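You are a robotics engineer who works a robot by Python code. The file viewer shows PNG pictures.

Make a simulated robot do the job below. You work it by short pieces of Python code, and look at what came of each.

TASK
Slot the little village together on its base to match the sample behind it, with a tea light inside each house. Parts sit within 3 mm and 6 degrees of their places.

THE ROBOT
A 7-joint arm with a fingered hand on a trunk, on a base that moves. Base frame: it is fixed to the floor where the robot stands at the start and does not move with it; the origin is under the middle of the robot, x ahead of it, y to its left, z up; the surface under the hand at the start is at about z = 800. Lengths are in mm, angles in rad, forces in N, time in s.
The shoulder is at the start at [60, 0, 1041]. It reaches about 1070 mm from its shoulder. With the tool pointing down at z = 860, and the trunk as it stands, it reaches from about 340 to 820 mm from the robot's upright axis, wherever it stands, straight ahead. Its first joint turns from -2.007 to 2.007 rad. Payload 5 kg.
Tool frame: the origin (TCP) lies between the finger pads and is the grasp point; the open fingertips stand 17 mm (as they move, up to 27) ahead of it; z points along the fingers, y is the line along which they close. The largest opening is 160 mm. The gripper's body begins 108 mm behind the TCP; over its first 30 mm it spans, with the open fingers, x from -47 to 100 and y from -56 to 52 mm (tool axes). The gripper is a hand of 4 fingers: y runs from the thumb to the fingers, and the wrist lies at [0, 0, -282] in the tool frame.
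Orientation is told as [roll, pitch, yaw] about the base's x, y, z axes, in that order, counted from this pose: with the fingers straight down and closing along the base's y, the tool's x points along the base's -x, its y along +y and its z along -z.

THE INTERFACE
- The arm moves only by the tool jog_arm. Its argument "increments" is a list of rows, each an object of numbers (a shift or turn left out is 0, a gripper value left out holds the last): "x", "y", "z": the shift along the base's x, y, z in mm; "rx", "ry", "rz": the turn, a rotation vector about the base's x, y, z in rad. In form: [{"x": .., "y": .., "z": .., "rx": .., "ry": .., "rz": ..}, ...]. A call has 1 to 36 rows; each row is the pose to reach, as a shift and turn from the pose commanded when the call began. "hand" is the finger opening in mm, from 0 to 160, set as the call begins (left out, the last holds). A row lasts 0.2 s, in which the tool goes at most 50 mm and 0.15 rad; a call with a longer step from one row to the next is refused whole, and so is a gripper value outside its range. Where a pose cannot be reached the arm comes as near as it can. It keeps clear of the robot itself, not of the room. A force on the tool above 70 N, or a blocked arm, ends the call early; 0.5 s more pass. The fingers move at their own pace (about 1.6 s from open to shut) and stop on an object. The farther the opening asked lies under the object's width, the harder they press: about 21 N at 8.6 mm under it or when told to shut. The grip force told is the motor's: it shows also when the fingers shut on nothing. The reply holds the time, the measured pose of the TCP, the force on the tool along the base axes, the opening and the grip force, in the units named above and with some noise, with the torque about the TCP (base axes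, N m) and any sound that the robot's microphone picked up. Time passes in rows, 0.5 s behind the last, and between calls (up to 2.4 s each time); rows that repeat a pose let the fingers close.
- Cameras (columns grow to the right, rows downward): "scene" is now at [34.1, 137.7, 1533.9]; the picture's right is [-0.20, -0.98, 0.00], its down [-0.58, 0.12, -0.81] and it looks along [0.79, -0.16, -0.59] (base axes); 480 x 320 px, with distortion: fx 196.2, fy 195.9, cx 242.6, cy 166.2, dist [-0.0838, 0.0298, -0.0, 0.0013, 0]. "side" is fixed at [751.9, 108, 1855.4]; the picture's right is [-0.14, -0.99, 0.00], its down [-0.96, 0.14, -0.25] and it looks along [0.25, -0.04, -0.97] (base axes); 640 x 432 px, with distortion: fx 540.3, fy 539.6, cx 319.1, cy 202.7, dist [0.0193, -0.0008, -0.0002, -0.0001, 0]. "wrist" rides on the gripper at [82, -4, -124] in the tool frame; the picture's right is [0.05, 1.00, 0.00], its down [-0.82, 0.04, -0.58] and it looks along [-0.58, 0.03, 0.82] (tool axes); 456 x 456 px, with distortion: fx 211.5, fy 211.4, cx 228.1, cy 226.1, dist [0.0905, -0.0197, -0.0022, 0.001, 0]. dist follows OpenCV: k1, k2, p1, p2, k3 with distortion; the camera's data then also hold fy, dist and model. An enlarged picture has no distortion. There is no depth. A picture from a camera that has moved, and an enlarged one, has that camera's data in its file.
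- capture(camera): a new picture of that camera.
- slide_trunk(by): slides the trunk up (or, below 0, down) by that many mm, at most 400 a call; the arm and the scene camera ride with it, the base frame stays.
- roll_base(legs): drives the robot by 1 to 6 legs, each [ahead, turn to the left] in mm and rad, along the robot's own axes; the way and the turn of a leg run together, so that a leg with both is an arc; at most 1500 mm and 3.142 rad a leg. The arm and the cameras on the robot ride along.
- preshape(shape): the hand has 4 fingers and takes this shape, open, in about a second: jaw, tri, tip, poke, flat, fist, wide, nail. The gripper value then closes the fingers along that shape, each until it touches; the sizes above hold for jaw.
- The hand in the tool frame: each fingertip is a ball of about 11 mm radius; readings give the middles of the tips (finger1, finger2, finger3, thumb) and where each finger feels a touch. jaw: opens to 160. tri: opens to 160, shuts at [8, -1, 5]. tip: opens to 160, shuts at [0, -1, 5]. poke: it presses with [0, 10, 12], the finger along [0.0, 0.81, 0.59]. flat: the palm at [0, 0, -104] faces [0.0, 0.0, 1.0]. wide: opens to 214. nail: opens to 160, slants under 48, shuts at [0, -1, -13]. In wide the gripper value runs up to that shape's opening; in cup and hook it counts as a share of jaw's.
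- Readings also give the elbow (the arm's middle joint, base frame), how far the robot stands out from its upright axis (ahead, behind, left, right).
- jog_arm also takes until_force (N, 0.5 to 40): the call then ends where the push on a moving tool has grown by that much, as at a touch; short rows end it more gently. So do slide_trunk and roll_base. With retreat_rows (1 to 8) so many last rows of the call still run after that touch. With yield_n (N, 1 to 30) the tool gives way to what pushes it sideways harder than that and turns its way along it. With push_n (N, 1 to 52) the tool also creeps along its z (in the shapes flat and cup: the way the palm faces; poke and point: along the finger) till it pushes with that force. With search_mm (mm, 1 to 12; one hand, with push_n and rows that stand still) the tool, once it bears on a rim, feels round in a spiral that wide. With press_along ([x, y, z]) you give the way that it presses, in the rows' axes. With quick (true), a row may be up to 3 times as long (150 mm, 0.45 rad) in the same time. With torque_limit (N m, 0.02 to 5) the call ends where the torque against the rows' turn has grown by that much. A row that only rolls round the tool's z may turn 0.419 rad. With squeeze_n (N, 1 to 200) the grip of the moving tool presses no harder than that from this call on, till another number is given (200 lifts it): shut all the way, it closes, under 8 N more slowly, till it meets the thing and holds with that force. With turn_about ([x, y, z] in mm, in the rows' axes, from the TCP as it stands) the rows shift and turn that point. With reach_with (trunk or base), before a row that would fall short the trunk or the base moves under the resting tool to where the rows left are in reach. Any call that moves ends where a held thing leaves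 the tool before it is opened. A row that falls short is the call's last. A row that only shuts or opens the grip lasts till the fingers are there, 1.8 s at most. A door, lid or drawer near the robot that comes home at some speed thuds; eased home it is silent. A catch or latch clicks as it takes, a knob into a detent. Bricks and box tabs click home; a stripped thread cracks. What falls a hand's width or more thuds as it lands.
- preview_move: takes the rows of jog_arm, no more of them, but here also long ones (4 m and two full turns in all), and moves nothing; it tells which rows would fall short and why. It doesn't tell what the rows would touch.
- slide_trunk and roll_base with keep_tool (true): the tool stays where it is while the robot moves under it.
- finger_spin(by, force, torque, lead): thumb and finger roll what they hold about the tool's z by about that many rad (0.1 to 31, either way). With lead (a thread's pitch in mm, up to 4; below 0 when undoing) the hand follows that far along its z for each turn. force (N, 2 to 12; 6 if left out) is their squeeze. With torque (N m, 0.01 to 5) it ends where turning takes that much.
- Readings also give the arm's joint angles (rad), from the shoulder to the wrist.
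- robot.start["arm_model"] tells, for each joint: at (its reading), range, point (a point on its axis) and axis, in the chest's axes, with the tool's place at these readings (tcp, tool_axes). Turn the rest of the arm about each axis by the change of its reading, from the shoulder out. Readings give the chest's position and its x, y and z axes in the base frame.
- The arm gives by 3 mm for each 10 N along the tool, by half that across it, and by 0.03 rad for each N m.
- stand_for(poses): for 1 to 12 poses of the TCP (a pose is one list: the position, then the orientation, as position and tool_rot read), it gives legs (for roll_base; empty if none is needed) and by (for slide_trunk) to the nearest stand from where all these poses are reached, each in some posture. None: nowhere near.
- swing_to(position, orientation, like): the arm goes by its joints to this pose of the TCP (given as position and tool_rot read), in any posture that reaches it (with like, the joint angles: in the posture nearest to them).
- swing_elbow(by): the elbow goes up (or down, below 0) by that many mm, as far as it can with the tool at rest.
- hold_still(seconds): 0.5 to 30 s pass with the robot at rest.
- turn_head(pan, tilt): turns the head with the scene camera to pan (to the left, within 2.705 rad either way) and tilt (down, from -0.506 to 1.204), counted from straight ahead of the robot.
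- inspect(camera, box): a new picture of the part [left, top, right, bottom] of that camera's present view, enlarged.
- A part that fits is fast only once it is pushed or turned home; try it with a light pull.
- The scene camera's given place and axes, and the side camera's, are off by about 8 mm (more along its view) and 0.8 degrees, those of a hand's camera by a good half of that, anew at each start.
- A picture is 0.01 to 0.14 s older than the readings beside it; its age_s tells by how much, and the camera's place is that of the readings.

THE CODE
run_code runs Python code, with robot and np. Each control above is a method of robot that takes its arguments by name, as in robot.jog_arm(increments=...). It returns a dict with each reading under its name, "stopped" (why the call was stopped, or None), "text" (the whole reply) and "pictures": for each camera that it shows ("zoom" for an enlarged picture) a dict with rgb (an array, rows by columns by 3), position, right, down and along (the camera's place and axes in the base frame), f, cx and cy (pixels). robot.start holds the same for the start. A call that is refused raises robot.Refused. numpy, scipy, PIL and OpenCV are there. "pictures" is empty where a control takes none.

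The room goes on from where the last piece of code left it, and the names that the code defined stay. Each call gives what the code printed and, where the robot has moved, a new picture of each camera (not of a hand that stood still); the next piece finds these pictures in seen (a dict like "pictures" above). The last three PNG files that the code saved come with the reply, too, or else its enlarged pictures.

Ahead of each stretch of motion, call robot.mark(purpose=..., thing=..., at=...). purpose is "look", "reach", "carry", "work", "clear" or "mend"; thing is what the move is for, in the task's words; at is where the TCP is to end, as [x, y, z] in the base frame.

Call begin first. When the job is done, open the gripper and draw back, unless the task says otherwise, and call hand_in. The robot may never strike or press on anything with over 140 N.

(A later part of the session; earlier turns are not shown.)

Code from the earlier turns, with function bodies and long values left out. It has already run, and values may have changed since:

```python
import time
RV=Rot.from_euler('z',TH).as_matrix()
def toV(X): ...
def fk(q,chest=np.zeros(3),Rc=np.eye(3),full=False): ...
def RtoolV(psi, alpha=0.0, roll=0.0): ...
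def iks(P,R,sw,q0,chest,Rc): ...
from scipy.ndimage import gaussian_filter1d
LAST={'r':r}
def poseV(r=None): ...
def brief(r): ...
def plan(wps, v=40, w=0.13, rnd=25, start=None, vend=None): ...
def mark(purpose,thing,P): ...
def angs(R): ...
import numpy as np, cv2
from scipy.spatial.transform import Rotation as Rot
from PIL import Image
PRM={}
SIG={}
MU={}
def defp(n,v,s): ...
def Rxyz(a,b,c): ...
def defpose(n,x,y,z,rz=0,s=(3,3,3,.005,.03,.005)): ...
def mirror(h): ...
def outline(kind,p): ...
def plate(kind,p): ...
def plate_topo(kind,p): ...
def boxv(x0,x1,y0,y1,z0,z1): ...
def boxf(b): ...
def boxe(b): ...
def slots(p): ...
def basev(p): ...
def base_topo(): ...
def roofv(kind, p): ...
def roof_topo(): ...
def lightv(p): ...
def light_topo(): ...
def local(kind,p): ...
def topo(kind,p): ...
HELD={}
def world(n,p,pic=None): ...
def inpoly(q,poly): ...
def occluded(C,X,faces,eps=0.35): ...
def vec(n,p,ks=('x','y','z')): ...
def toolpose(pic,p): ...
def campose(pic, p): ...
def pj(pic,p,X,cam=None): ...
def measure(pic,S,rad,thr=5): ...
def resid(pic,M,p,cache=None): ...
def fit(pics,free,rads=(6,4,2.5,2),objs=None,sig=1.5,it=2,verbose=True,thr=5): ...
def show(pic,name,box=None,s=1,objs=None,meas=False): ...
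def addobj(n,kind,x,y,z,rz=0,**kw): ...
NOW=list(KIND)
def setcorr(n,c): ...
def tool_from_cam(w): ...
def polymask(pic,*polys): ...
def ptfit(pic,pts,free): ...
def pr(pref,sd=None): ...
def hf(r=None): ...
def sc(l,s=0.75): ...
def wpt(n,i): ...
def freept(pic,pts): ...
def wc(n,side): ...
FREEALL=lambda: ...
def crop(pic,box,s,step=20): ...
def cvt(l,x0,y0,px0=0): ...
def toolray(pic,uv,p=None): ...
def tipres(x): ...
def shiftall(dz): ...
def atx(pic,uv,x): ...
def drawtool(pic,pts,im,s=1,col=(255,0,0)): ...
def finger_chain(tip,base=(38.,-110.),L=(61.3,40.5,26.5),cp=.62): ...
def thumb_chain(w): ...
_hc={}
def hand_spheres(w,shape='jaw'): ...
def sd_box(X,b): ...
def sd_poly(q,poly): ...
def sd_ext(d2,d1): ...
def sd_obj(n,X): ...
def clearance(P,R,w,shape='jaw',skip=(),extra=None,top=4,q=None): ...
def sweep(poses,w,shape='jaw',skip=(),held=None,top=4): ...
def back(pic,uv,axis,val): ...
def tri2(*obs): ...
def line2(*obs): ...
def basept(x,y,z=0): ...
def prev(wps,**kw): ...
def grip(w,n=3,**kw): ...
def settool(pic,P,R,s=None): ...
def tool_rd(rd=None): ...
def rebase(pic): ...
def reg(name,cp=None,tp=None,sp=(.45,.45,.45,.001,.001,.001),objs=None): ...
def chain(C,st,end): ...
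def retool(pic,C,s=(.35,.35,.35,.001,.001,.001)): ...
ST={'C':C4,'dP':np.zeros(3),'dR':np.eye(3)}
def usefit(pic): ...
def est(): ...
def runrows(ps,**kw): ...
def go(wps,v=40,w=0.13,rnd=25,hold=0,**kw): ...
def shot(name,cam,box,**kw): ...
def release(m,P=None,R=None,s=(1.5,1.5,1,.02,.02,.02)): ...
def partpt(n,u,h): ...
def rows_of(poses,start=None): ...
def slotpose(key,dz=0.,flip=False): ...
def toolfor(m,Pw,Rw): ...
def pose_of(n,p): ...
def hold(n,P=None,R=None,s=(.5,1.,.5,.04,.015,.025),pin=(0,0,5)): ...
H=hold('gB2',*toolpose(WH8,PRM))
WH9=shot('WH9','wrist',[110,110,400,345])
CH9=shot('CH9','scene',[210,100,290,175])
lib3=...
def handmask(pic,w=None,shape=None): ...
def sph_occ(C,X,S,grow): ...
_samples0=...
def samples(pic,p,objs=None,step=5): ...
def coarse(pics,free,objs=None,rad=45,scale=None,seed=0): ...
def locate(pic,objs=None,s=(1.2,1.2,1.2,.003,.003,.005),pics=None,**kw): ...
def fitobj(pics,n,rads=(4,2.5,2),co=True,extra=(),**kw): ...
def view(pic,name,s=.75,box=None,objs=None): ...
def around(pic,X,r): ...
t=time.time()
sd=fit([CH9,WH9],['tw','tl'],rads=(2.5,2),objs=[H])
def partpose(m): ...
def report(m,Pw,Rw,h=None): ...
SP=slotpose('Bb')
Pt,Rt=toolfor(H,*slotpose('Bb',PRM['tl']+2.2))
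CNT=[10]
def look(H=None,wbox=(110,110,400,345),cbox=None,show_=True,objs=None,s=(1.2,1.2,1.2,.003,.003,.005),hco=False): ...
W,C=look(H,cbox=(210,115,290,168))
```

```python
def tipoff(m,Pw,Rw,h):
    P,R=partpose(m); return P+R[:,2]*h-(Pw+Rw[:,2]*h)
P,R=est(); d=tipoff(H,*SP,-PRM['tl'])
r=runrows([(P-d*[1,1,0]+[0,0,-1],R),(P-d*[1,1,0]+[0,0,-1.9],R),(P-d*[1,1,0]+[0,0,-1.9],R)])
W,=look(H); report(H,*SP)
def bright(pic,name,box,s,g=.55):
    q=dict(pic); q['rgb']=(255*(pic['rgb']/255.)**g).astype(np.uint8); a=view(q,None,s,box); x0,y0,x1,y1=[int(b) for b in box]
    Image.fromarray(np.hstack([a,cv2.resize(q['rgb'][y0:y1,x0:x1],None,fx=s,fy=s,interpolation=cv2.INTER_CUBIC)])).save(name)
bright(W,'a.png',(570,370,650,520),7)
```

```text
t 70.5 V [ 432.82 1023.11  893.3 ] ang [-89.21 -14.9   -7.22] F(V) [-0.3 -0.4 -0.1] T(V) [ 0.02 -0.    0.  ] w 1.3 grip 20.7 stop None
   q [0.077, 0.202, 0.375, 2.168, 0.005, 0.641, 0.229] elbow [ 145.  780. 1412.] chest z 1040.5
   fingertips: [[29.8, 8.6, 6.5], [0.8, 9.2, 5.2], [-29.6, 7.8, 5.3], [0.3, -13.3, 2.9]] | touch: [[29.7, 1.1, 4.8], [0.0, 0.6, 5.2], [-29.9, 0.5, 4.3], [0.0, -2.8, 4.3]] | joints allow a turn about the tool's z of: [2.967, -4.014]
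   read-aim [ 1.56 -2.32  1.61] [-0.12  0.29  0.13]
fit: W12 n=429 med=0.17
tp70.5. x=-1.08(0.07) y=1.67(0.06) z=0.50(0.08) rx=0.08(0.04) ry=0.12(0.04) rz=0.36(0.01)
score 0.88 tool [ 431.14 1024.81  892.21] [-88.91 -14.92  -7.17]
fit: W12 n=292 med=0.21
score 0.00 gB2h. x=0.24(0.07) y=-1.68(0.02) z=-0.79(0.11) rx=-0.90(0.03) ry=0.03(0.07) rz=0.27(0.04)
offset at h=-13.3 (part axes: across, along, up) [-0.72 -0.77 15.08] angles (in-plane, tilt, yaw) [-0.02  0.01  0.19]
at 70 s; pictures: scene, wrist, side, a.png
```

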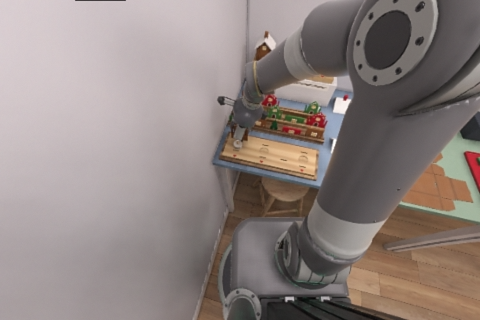

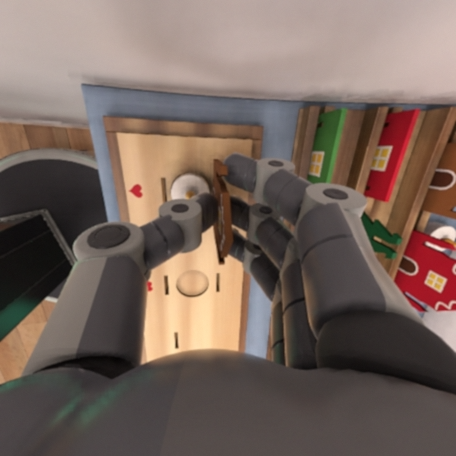

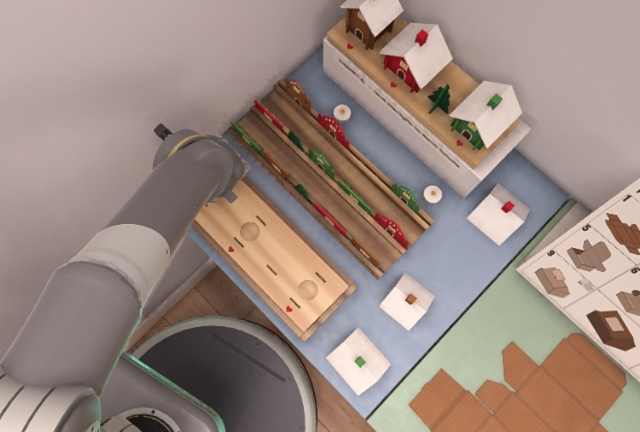

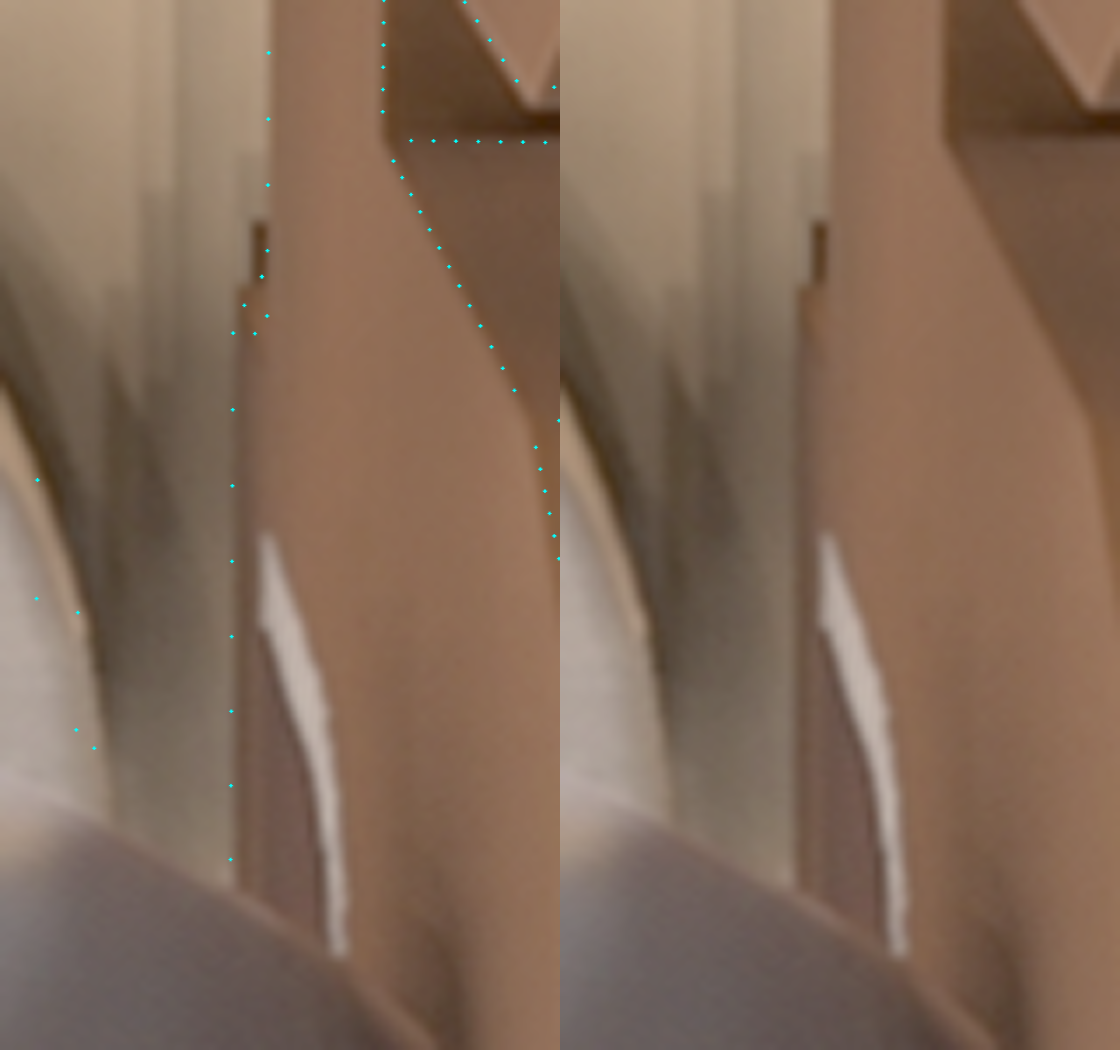

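```python
r=brief(robot.hold_still(seconds=0.6))
W,=look(H); report(H,*SP)
```

```text
t 71.1 V [ 432.96 1023.13  893.3 ] ang [-89.21 -14.9   -7.22] F(V) [0.04 0.22 0.3 ] T(V) [-0.01 -0.03  0.02] w 1.3 grip 21.3 stop None
   q [0.077, 0.202, 0.375, 2.169, 0.005, 0.641, 0.23] elbow [ 145.  780. 1412.] chest z 1040.5
   mean force: [0.41, -0.34, -0.37] | fingertips: [[29.8, 8.6, 6.5], [0.8, 9.2, 5.2], [-29.6, 7.8, 5.3], [0.3, -13.3, 2.9]] | touch: [[29.9, 1.3, 4.9], [-0.1, 1.4, 4.5], [-29.9, 0.2, 5.2], [0.5, -3.1, 3.8]]
fit: W13 n=429 med=0.16
tp71.1. x=-1.13(0.07) y=1.78(0.06) z=0.36(0.07) rx=0.10(0.04) ry=0.07(0.04) rz=0.26(0.01)
score 0.91 tool [ 431.1  1024.92  892.07] [-88.99 -14.94  -7.22]
fit: W13 n=297 med=0.23
score 0.00 gB2h. x=0.24(0.07) y=-1.68(0.02) z=-0.79(0.11) rx=-0.90(0.03) ry=0.04(0.07) rz=0.27(0.04)
offset at h=-13.3 (part axes: across, along, up) [-0.71 -0.62 14.94] angles (in-plane, tilt, yaw) [ 0.01 -0.04  0.1 ]
at 71 s; pictures: scene, wrist, side, 430_zoom.png, 431_zoom.png, 432_zoom.png
```

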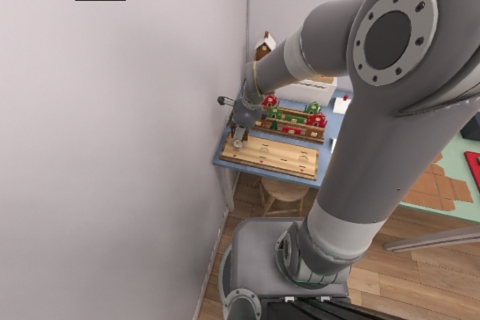

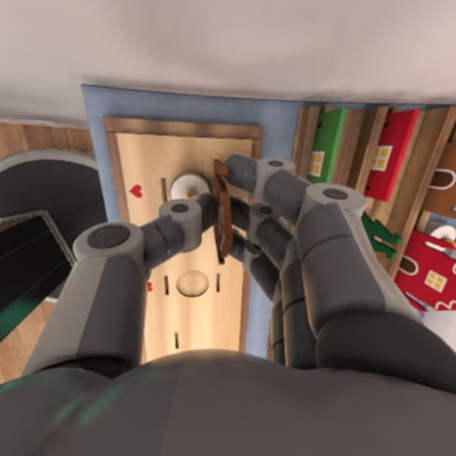

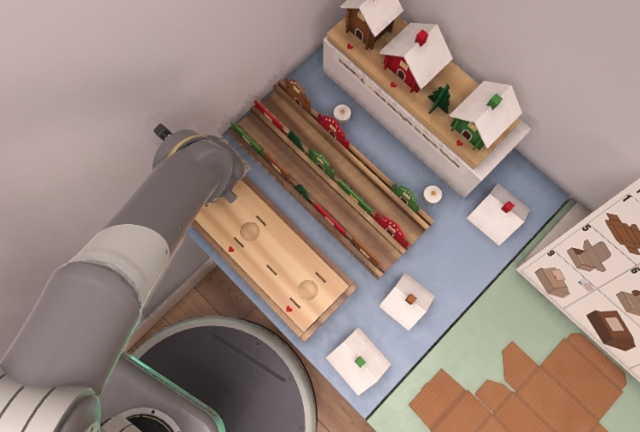

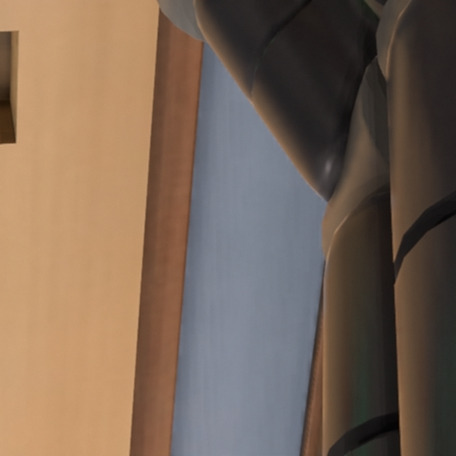

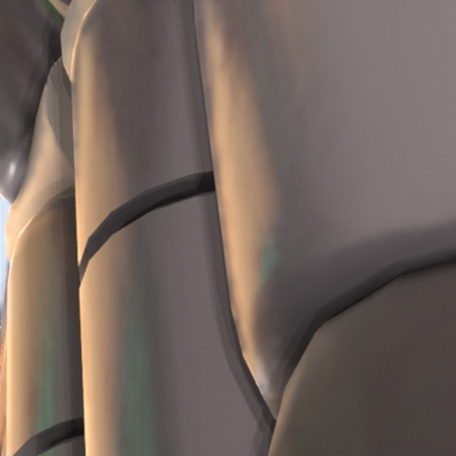

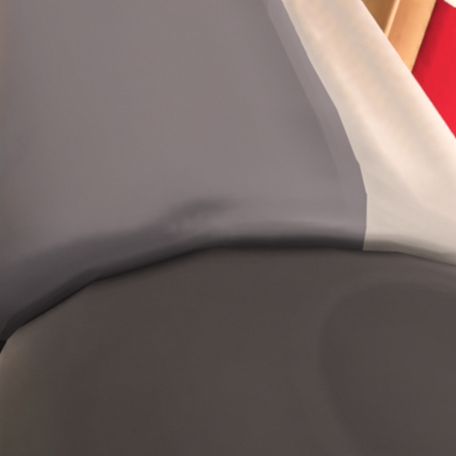

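```python
P,R=est(); d=tipoff(H,*SP,-PRM['tl'])
r=runrows([(P-d*[1,1,0]+[0,0,-.6],R)]*2)
W,=look(H); report(H,*SP)
bright(W,'a.png',(570,370,650,520),5)
```

```text
t 71.5 V [ 433.77 1024.39  891.3 ] ang [-89.21 -14.9   -7.22] F(V) [ 0.6 -0.7 -0.7] T(V) [-0.01 -0.01  0.01] w 1.3 grip 21.2 stop None
   q [0.075, 0.204, 0.374, 2.166, 0.003, 0.641, 0.23] elbow [ 145.  778. 1412.] chest z 1040.5
   fingertips: [[29.8, 8.6, 6.5], [0.8, 9.2, 5.2], [-29.6, 7.8, 5.3], [0.3, -13.3, 2.9]] | touch: [[30.1, 0.9, 5.4], [-0.1, 1.6, 4.7], [-30.1, -0.1, 4.7], [0.7, -2.6, 3.5]] | joints allow a turn about the tool's z of: [2.967, -4.014]
   read-aim [ 2.03 -1.43  0.42] [-0.05 -0.01 -0.15]
fit: W14 n=433 med=0.15
tp71.5. x=-0.77(0.06) y=1.49(0.06) z=0.67(0.07) rx=0.09(0.04) ry=0.09(0.04) rz=0.27(0.01)
score 0.91 tool [ 432.16 1025.25  891.79] [-88.98 -14.93  -7.2 ]
fit: W14 n=293 med=0.21
score 0.00 gB2h. x=0.24(0.07) y=-1.68(0.02) z=-0.79(0.11) rx=-0.89(0.04) ry=0.03(0.07) rz=0.28(0.04)
offset at h=-13.3 (part axes: across, along, up) [ 0.32 -0.32 14.66] angles (in-plane, tilt, yaw) [-0.01 -0.01  0.1 ]
at 72 s; pictures: scene, wrist, side, a.png
```

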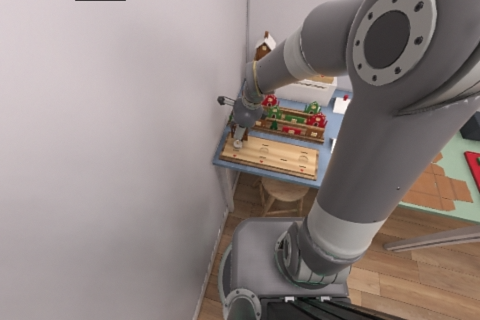

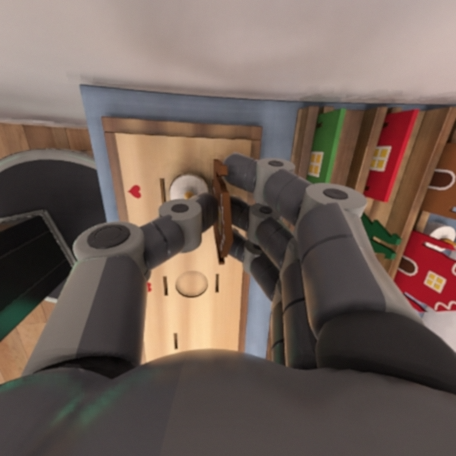

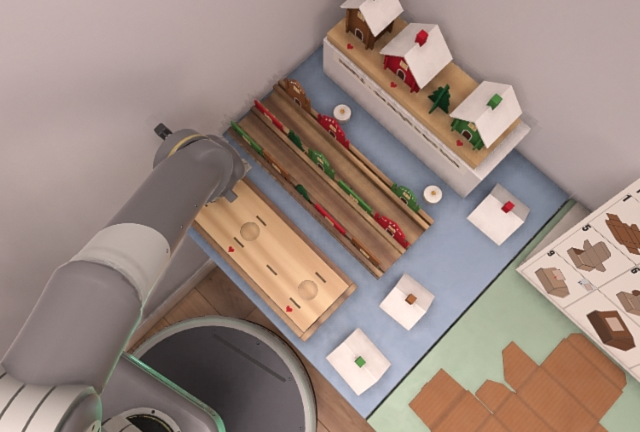

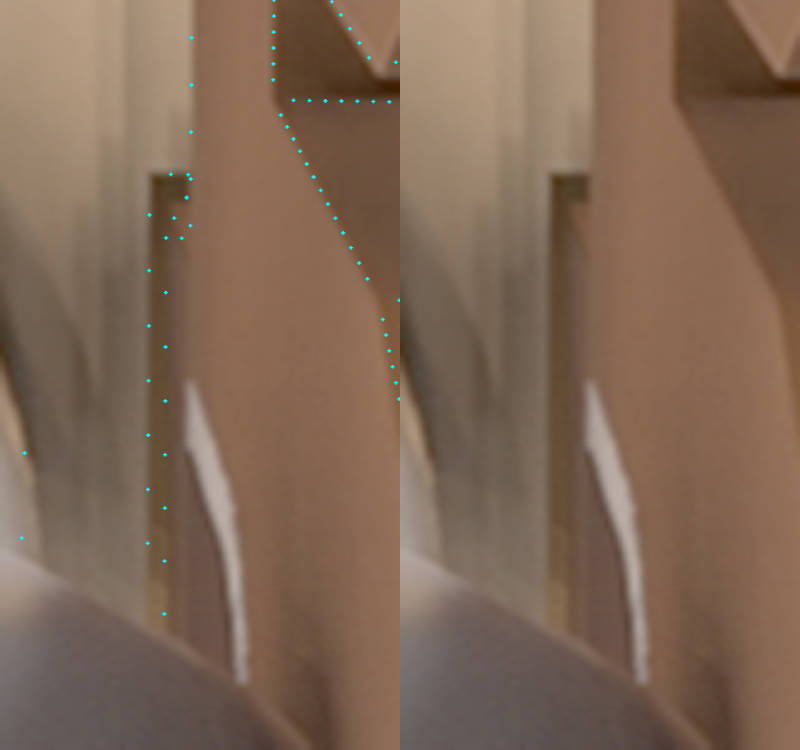

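```python
P,R=est(); d=tipoff(H,*SP,-PRM['tl'])*[.8,.8,0]
mark('work','brown gable',P+[0,0,-14.7])
r=runrows([(P-d+[0,0,-h],R) for h in(.5,1.2,2,3,4,4)])
W,=look(H); report(H,*SP)
bright(W,'a.png',(570,370,650,520),5)
```

```text
t 73.0 V [ 433.93 1024.78  886.8 ] ang [-89.21 -14.9   -7.22] F(V) [-0.52  0.14 -0.8 ] T(V) [ 0.01 -0.03  0.04] w 1.3 grip 21.4 stop None
   q [0.122, 0.218, 0.428, 2.169, -0.019, 0.623, 0.258] elbow [ 151.  776. 1412.] chest z 1040.7
   fingertips: [[29.8, 8.6, 6.5], [0.8, 9.2, 5.2], [-29.6, 7.8, 5.3], [0.3, -13.3, 2.9]] | touch: [[29.9, 1.1, 5.1], [0.8, 0.9, 5.3], [-30.1, -0.7, 5.9], [-0.3, -3.5, 4.1]] | joints allow a turn about the tool's z of: [2.967, -4.014]
   read-aim [ 2.09 -0.69 -0.32] [ 0.01 -0.05 -0.16]
fit: W15 n=416 med=0.15
tp73.0. x=-0.83(0.06) y=1.58(0.06) z=0.29(0.07) rx=0.11(0.04) ry=0.04(0.04) rz=0.26(0.01)
score 0.92 tool [ 431.84 1025.6   887.41] [-88.98 -14.95  -7.25]
fit: W15 n=289 med=0.22
score 0.00 gB2h. x=0.24(0.07) y=-1.69(0.02) z=-0.79(0.11) rx=-0.88(0.04) ry=0.03(0.07) rz=0.28(0.04)
offset at h=-13.3 (part axes: across, along, up) [ 0.05  0.07 10.28] angles (in-plane, tilt, yaw) [ 0.02 -0.05  0.09]
at 73 s; pictures: scene, wrist, side, a.png
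```

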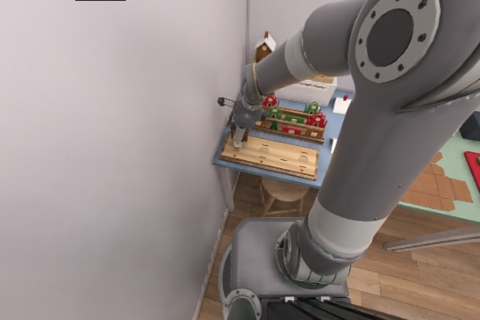

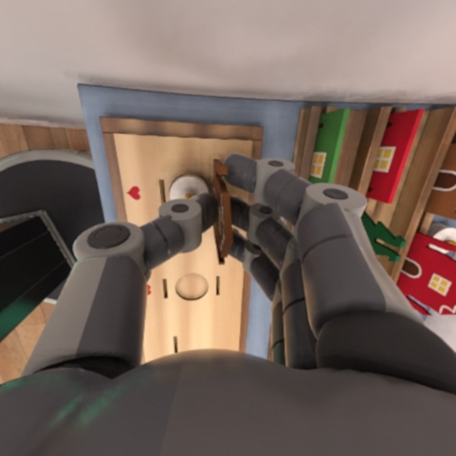

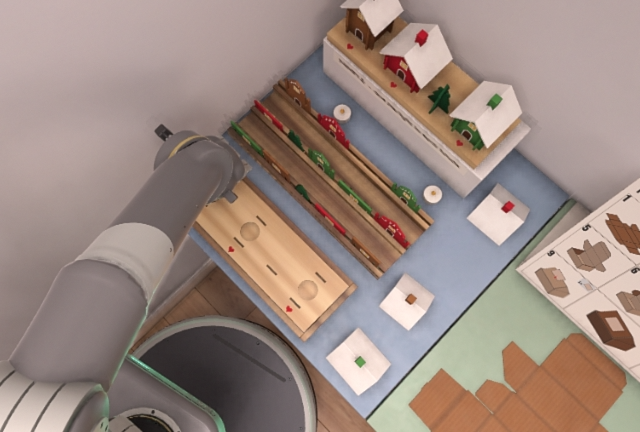

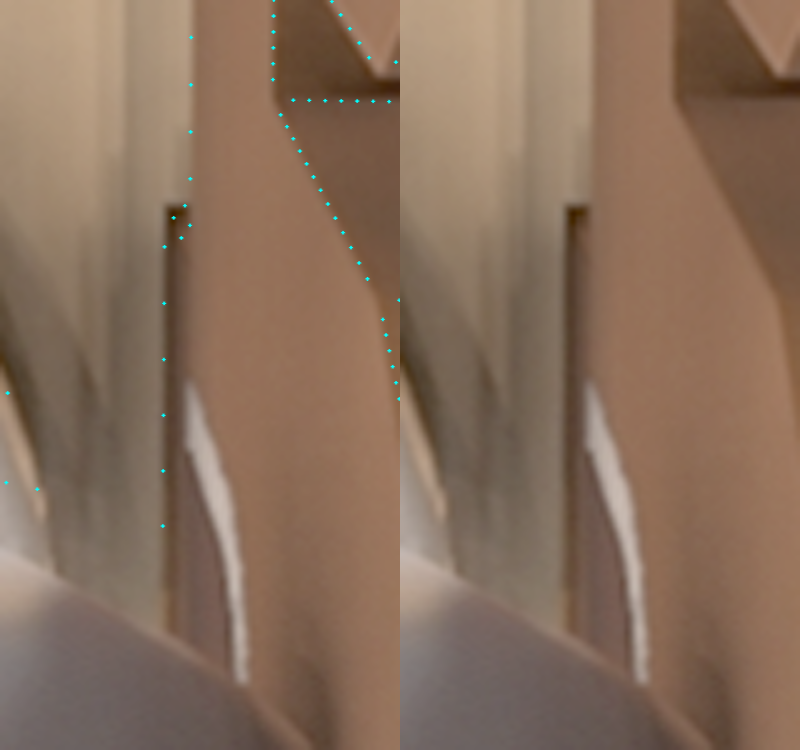

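```python
P,R=est()
r=runrows([(P+[0,0,-h],R) for h in(2.5,5.5,8.5,10.5,11.8,12.3,12.3)])
W,=look(H); report(H,*SP,h=0)
bright(W,'a.png',(520,250,700,520),3)
```

```text
t 74.5 V [ 432.45 1024.13  877.2 ] ang [-89.21 -15.01  -7.33] F(V) [ 0.04 -0.28  4.7 ] T(V) [ 0.03  0.   -0.04] w 1.4 grip 21.2 stop None
   q [0.119, 0.237, 0.424, 2.178, -0.016, 0.59, 0.267] elbow [ 159.  779. 1407.] chest z 1040.8
   fingertips: [[29.8, 8.6, 6.5], [0.8, 9.2, 5.2], [-29.6, 7.8, 5.3], [0.3, -13.3, 2.9]] | touch: [[29.9, 1.5, 4.8], [0.5, 1.0, 5.0], [-29.8, 0.6, 5.2], [0.1, -3.4, 4.3]] | joints allow a turn about the tool's z of: [2.967, -4.014]
   read-aim [ 1.56 -1.57  2.66] [ 0.06 -0.09 -0.2 ]
fit: W16 n=373 med=0.15
tp74.5. x=-0.60(0.06) y=1.33(0.05) z=2.50(0.07) rx=0.15(0.04) ry=-0.02(0.04) rz=0.27(0.01)
score 0.86 tool [ 432.07 1025.35  877.31] [-88.95 -14.99  -7.31]
fit: W16 n=285 med=0.21
score 0.00 gB2h. x=0.30(0.07) y=-1.60(0.02) z=-1.09(0.11) rx=-0.51(0.04) ry=0.09(0.08) rz=0.30(0.05)
offset at h=0.0 (part axes: across, along, up) [ 0.05 -0.12  0.5 ] angles (in-plane, tilt, yaw) [0.12 0.25 0.19]
at 75 s; pictures: scene, wrist, side, a.png
```

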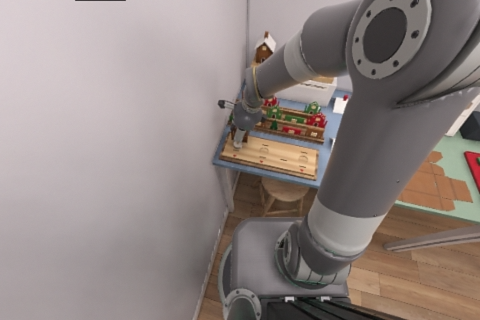

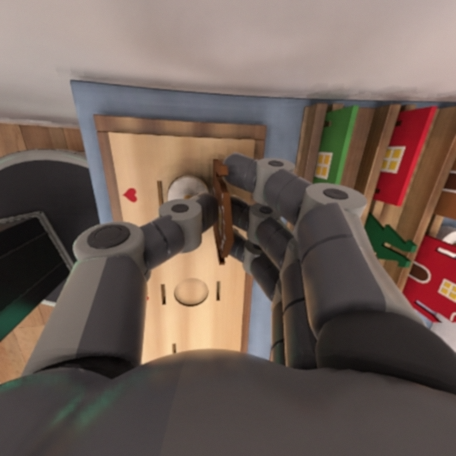

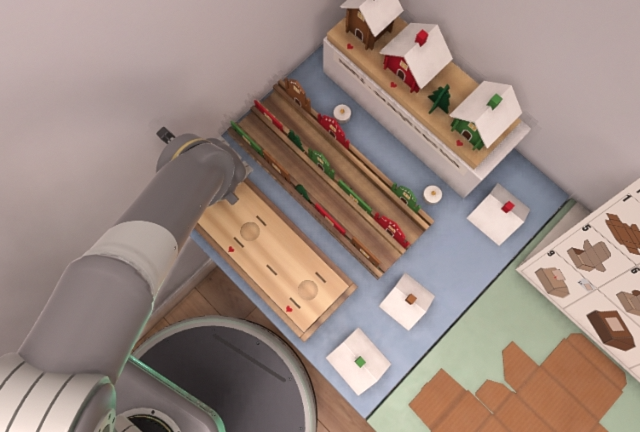

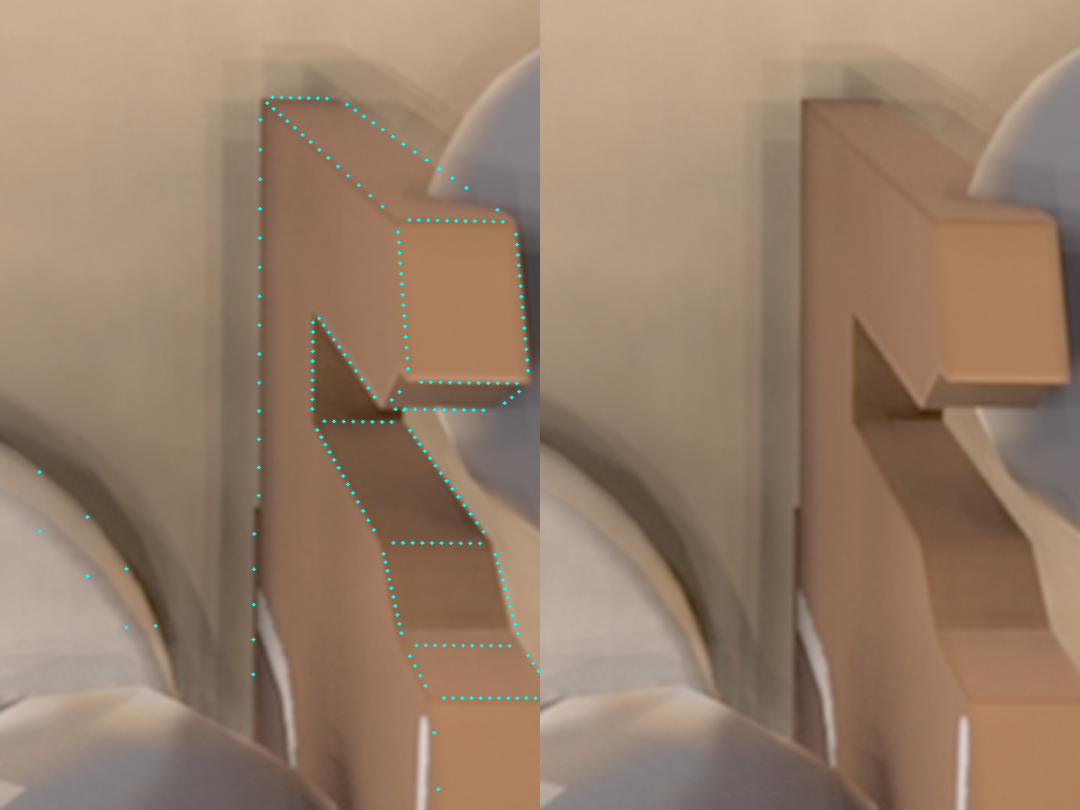

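```python
def unload(dz=2.2):
    ST['dP']=ST['dP']-[0,0,dz]
P,R=est(); Pw,Rw=partpose(H); release(H,Pw,Rw,s=(.5,.5,.7,.01,.03,.01)); unload()
n='gB1'; Rg=pose_of(n,PRM)[1]@RtoolV(90,6,-9); PIN=np.array([0,.3,5.]); Gp=partpt(n,0,PRM['gB.pk']-15)-Rg@PIN
print(Gp,clearance(Gp,Rg,22,'tip',skip=(n,)))
Pq,Rq=toolfor('gB2h',*slotpose('Bf'))
m_=hold(n,Gp,Rg); Pq,Rq=toolfor(m_,*slotpose('Bf')); NOW.remove(m_); NOW.append(n)
for w_ in(1,12): print('place',w_,clearance(Pq,Rq,w_,'tip',skip=('base',)))
A=np.array([615,1015,990.])
wp_=[(P+[0,0,80],R),((500,990,985),RtoolV(-10,-3,-8)),(A,Rg)]
st=(P,R); ps=[st]*2+plan(wp_,start=st,w=.145)
print(len(ps),sweep(plan(wp_,v=8,start=st),20,skip=('table','base')),clearance(A,Rg,160,'tip'))
print(robot.preview_move(increments=rows_of(ps[::2]+plan([(Gp+[0,0,35],Rg),(Gp,Rg)],start=(A,Rg)),est()))['text'][:300])
```

```text
[ 663.92 1041.65  911.08] [(20.1, 'sbase', 'th.0'), (20.6, 'wall', 'box'), (25.5, 'ped', 'th.j1'), (45.0, 'sB', 'th.0')]
place 1 [(2.3, 'gB2p', 'th.1'), (36.8, 'wall', 'box'), (45.7, 'l3p', 'th.2'), (96.5, 'table', 'th.2')]
place 12 [(-0.4, 'gB2p', 'th.1'), (36.8, 'wall', 'box'), (43.8, 'l3p', 'th.2'), (95.4, 'table', 'th.2')]
28 [(5.6, 'gB2p', 'th.2', 0), (10.6, 'l3p', 'th.2', 0), (19.8, 'wall', 'cam', 0), (50.9, 'wB1', 'f-30.j2', 0)] [(47.2, 'wall', 'box'), (47.8, 'sbase', 'th.2'), (56.4, 'gB1', 'th.2'), (58.2, 'ped', 'th.2')]
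would fall short: row 16, 17, 18, 19 (row 16: joint 7 at its end (1 is at the shoulder); short by 6.0 mm and 0.0 rad; another posture of the arm reaches the last pose; with reach_with the robot looks for a place from which the rows are in reach)
fingertips at the last pose, as now bent (base frame):
at 75 s; pictures: scene, wrist, side
```

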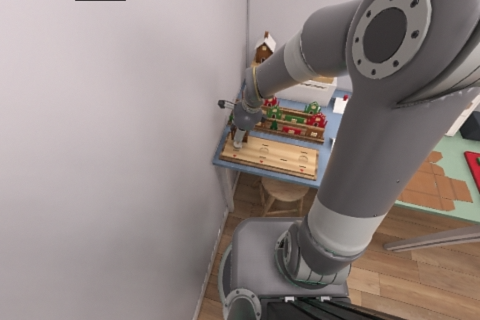

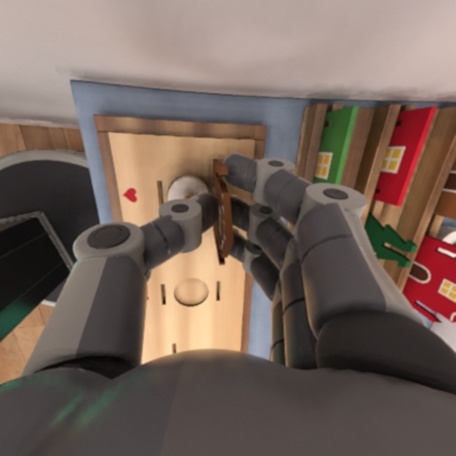

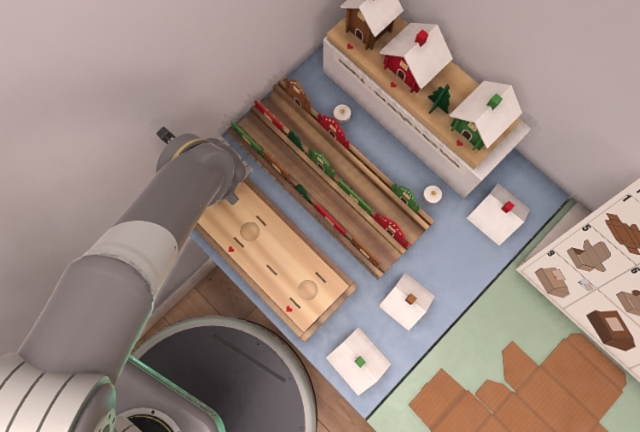

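```python
chest=toV(LAST['r']['chest position']);Rc=RV.T@np.array(LAST['r']['chest axes']).T
def j7tab(nm,Pp,psi,al,roll=-9,sws=(-30,-15,0,15,30)):
    o=[]
    for sw in sws:
        q,e=iks(np.array(Pp,float),RtoolV(psi,al,roll),sw,np.array([0,.5,-sw/40,1.7,-.3,1.1,-1.5-np.radians(psi)]),chest,Rc); el=fk(q,chest,Rc,True)[2][3]; o.append('%d: j7 %.2f j6 %.2f elY %.0f'%(sw,q[6],q[5],el[1]))
    print(nm,psi,al,' | '.join(o))
for al in(0,15,25):
    j7tab('gB1',(664,1042,911),-270,al); j7tab('slotBf',(382,1026,915),-270,al)
j7tab('gB1',(664,1042,911),90,0,sws=(-30,-45,-60))
for al in(6,15,25):
  for dep in(10,12,15):
    Rg=RtoolV(90,al,-9); Pq=basept(*slots(PRM)['Bf'],PRM['gB.pk']-dep)-Rg@PIN
    print(al,dep,[clearance(Pq,Rg,w_,'tip',skip=('base',),top=1) for w_ in(1,10)])
```

```text
gB1 -270 0 -30: j7 3.14 j6 1.89 elY 833 | -15: j7 3.06 j6 1.85 elY 857 | 0: j7 2.97 j6 1.84 elY 884 | 15: j7 2.86 j6 1.87 elY 911 | 30: j7 2.74 j6 1.93 elY 937
slotBf -270 0 -30: j7 3.82 j6 1.32 elY 716 | -15: j7 3.61 j6 1.24 elY 769 | 0: j7 3.37 j6 1.23 elY 830 | 15: j7 3.11 j6 1.29 elY 895 | 30: j7 2.85 j6 1.42 elY 959
gB1 -270 15 -30: j7 3.14 j6 1.60 elY 777 | -15: j7 3.02 j6 1.58 elY 811 | 0: j7 2.88 j6 1.61 elY 848 | 15: j7 2.74 j6 1.68 elY 885 | 30: j7 2.60 j6 1.79 elY 921
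slotBf -270 15 -30: j7 3.66 j6 1.03 elY 669 | -15: j7 3.38 j6 1.01 elY 732 | 0: j7 3.08 j6 1.07 elY 802 | 15: j7 2.80 j6 1.21 elY 876 | 30: j7 2.55 j6 1.40 elY 947
gB1 -270 25 -30: j7 3.07 j6 1.46 elY 746 | -15: j7 2.92 j6 1.47 elY 785 | 0: j7 2.76 j6 1.53 elY 827 | 15: j7 2.61 j6 1.63 elY 869 | 30: j7 2.46 j6 1.76 elY 910
slotBf -270 25 -30: j7 3.46 j6 0.88 elY 645 | -15: j7 3.12 j6 0.91 elY 713 | 0: j7 2.81 j6 1.03 elY 790 | 15: j7 2.54 j6 1.22 elY 868 | 30: j7 2.31 j6 1.45 elY 944
gB1 90 0 -30: j7 -3.15 j6 1.89 elY 833 | -45: j7 -3.10 j6 1.97 elY 812 | -60: j7 -3.08 j6 2.07 elY 798
6 10 [[(6.3, 'gB2p', 'th.1')], [(4.1, 'gB2p', 'th.1')]]
6 12 [[(4.6, 'gB2p', 'th.1')], [(2.4, 'gB2p', 'th.1')]]
6 15 [[(2.3, 'gB2p', 'th.1')], [(0.2, 'gB2p', 'th.1')]]
15 10 [[(6.6, 'gB2p', 'th.1')], [(4.4, 'gB2p', 'th.1')]]
15 12 [[(5.1, 'gB2p', 'th.1')], [(3.0, 'gB2p', 'th.1')]]
15 15 [[(3.0, 'gB2p', 'th.1')], [(1.0, 'gB2p', 'th.1')]]
25 10 [[(7.4, 'gB2p', 'th.1')], [(5.2, 'gB2p', 'th.1')]]
25 12 [[(6.1, 'gB2p', 'th.1')], [(4.0, 'gB2p', 'th.1')]]
25 15 [[(4.4, 'gB2p', 'th.1')], [(2.3, 'gB2p', 'th.1')]]
at 75 s; pictures: none, as the robot has not moved
```

```python
def tiltX(a): return Rot.from_euler('x',a,degrees=True).as_matrix()
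P,R=est()
n='gB1'; Rg=pose_of(n,PRM)[1]@RtoolV(-270,22,-9); Gp=partpt(n,0,PRM['gB.pk']-12.5)-Rg@PIN
print(Gp,clearance(Gp,Rg,22,'tip',skip=(n,)))
A=np.array([630,1030,985.])
wp_=[(P+[0,0,85],R),((520,1000,985),tiltX(18)@RtoolV(-180)),(A,Rg)]
st=(P+[0,0,2],R); ps=[st]*2+plan(wp_,start=st,w=.145)
print(len(ps),sweep(plan(wp_,v=8,start=st),18,skip=('table','base')),clearance(A,Rg,160,'tip'))
print(robot.preview_move(increments=rows_of(ps[::2]+plan([(Gp+[0,0,35],Rg),(Gp,Rg)],start=(A,Rg)),est()))['text'][:300])
```

```text
[ 663.92 1040.33  913.25] [(20.0, 'sbase', 'th.0'), (23.7, 'ped', 'th.j1'), (45.0, 'sB', 'th.0'), (48.7, 'sR', 'palm')]
28 [(4.6, 'gB2p', 'th.2', 0), (10.6, 'l3p', 'th.2', 0), (19.8, 'wall', 'cam', 0), (46.5, 'gB1', 'th.2', 38)] [(32.5, 'sbase', 'th.2'), (44.6, 'ped', 'th.2'), (50.2, 'sB', 'th.0'), (59.5, 'wall', 'f-30.2')]
every row is in reach
fingertips at the last pose, as now bent (base frame): [[1204.0, 76.0, 898.0], [1226.0, 93.0, 910.0], [1249.0, 109.0, 921.0], [1239.0, 75.0, 909.0]]
at 75 s; pictures: scene, wrist, side
```

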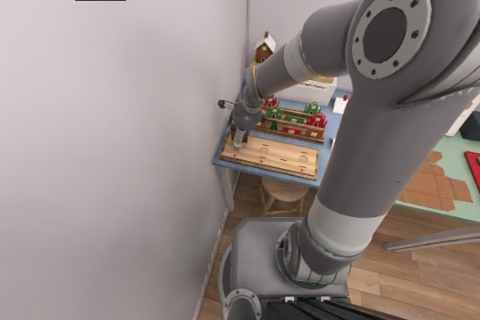

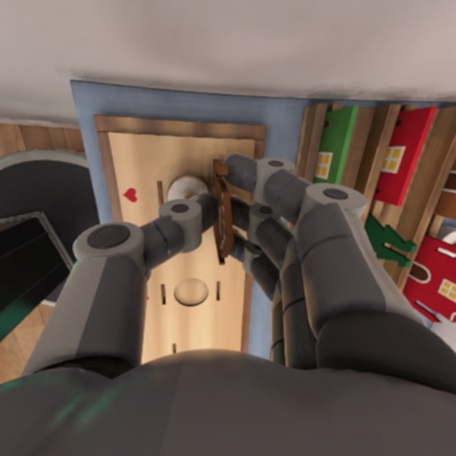

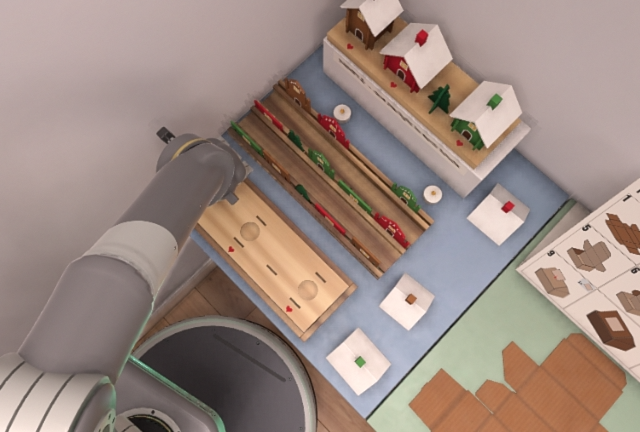

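```python
mark('clear','brown gable',P+[0,0,75])
r=runrows([st]*2+plan([(P+[0,0,75],R)],start=st,v=30),hand=18)
mark('reach','brown gable',Gp)
r=go(wp_[1:],w=.145)
r=brief(robot.preshape(shape='tip'))
```

```text
t 76.4 V [ 432.67 1024.59  951.  ] ang [-89.21 -14.9   -7.33] F(V) [0.18 0.24 0.5 ] T(V) [-0.03  0.01  0.01] w 17.9 grip 0.1 stop None
   q [0.136, 0.108, 0.429, 2.105, -0.035, 0.822, 0.194] elbow [ 111.  772. 1424.] chest z 1040.7
   fingertips: [[30.2, 18.8, 6.1], [-0.2, 18.9, 7.5], [-30.3, 19.1, 6.5], [0.0, -20.7, 4.3]] | joints allow a turn about the tool's z of: [2.793, -4.014]
   read-aim [ 0.96 -0.96  0.98] [-0.09  0.04 -0.24]
t 81.7 V [ 631.83 1027.97  985.8 ] ang [89.73 21.94 -9.11] F(V) [ 0.18 -0.76  0.7 ] T(V) [ 0.01 -0.01 -0.02] w 18.0 grip 0.1 stop None
   q [-0.094, 0.693, -0.113, 1.159, -0.012, 1.66, 2.749] elbow [ 299.  833. 1314.] chest z 1040.5
   fingertips: [[30.2, 18.8, 6.1], [-0.2, 18.9, 7.5], [-30.3, 19.1, 6.5], [0.0, -20.7, 4.3]] | joints allow a turn about the tool's z of: [1.396, -6.283]
   read-aim [ 1.63 -1.1   0.57] [ 0.02  0.15 -0.33]
t 82.6 V [ 631.77 1027.89  985.9 ] ang [89.84 22.   -9.  ] F(V) [1.04 0.23 0.5 ] T(V) [-0.02  0.01 -0.02] w 159.6 grip 0.1 stop None
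   q [-0.093, 0.691, -0.113, 1.159, -0.012, 1.66, 2.747] elbow [ 299.  833. 1314.] chest z 1040.5
   fingertips: [[30.3, 120.3, -12.4], [0.6, 88.9, 7.1], [-29.7, 120.7, -11.5], [-0.4, -88.4, 6.6]]
at 83 s; pictures: scene, wrist, side
```

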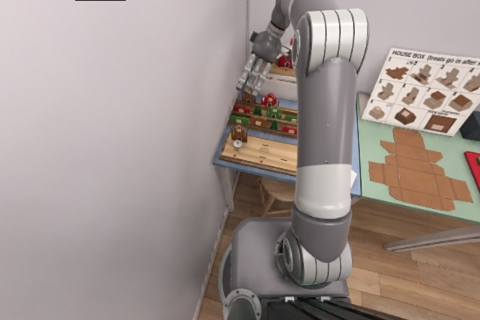

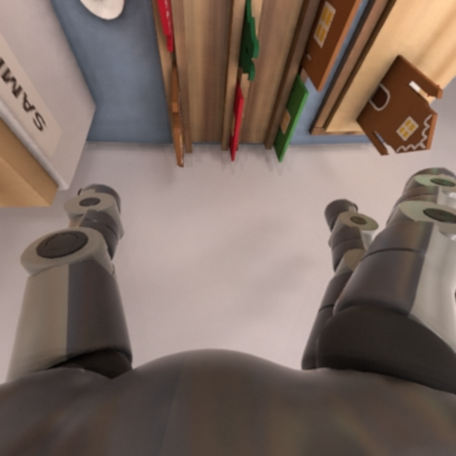

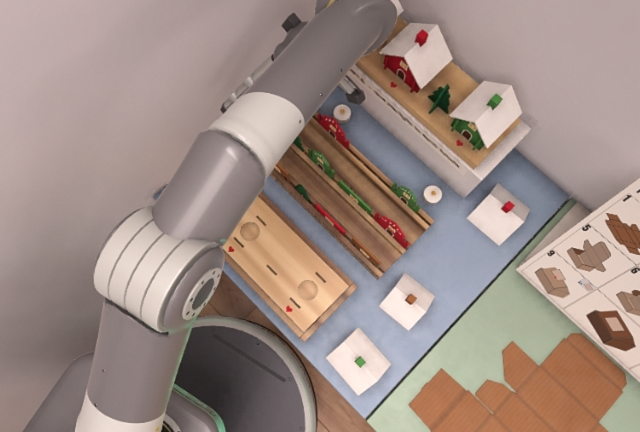

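```python
SPARE=[(38,-110),(77.5,-63),(103.6,-32),(120.5,-12)]; _hc.clear()
r=go([(Gp+[-4,0,50],Rg),(Gp+[0,0,32],Rg)],v=11,rnd=10,hand=20)
W,=look(None,wbox=(60,0,440,260))
view(W,'a.png',.7)
```

```text
t 84.7 V [ 665.33 1038.75  945.4 ] ang [89.84 22.   -9.  ] F(V) [ 0.04 -0.28 -0.1 ] T(V) [0.02 0.04 0.  ] w 38.9 grip 0.1 stop None
   q [-0.087, 0.827, -0.115, 1.025, 0.002, 1.658, 2.747] elbow [ 331.  844. 1273.] chest z 1040.5
   fingertips: [[30.7, 121.3, -12.0], [-0.2, 23.1, 6.4], [-29.6, 123.3, -14.2], [0.4, -39.6, 5.1]] | joints allow a turn about the tool's z of: [1.222, -6.283]
   read-aim [ 1.17 -1.42  0.38] [ 0.08  0.02 -0.28]
fit: W17 n=1111 med=0.30
tp84.7. x=1.16(0.02) y=2.00(0.05) z=0.54(0.06) rx=0.19(0.03) ry=0.02(0.02) rz=0.07(0.01)
score 0.73 tool [ 665.69 1041.    945.49] [89.9  21.92 -9.04]
at 85 s; pictures: scene, wrist, side, a.png
```

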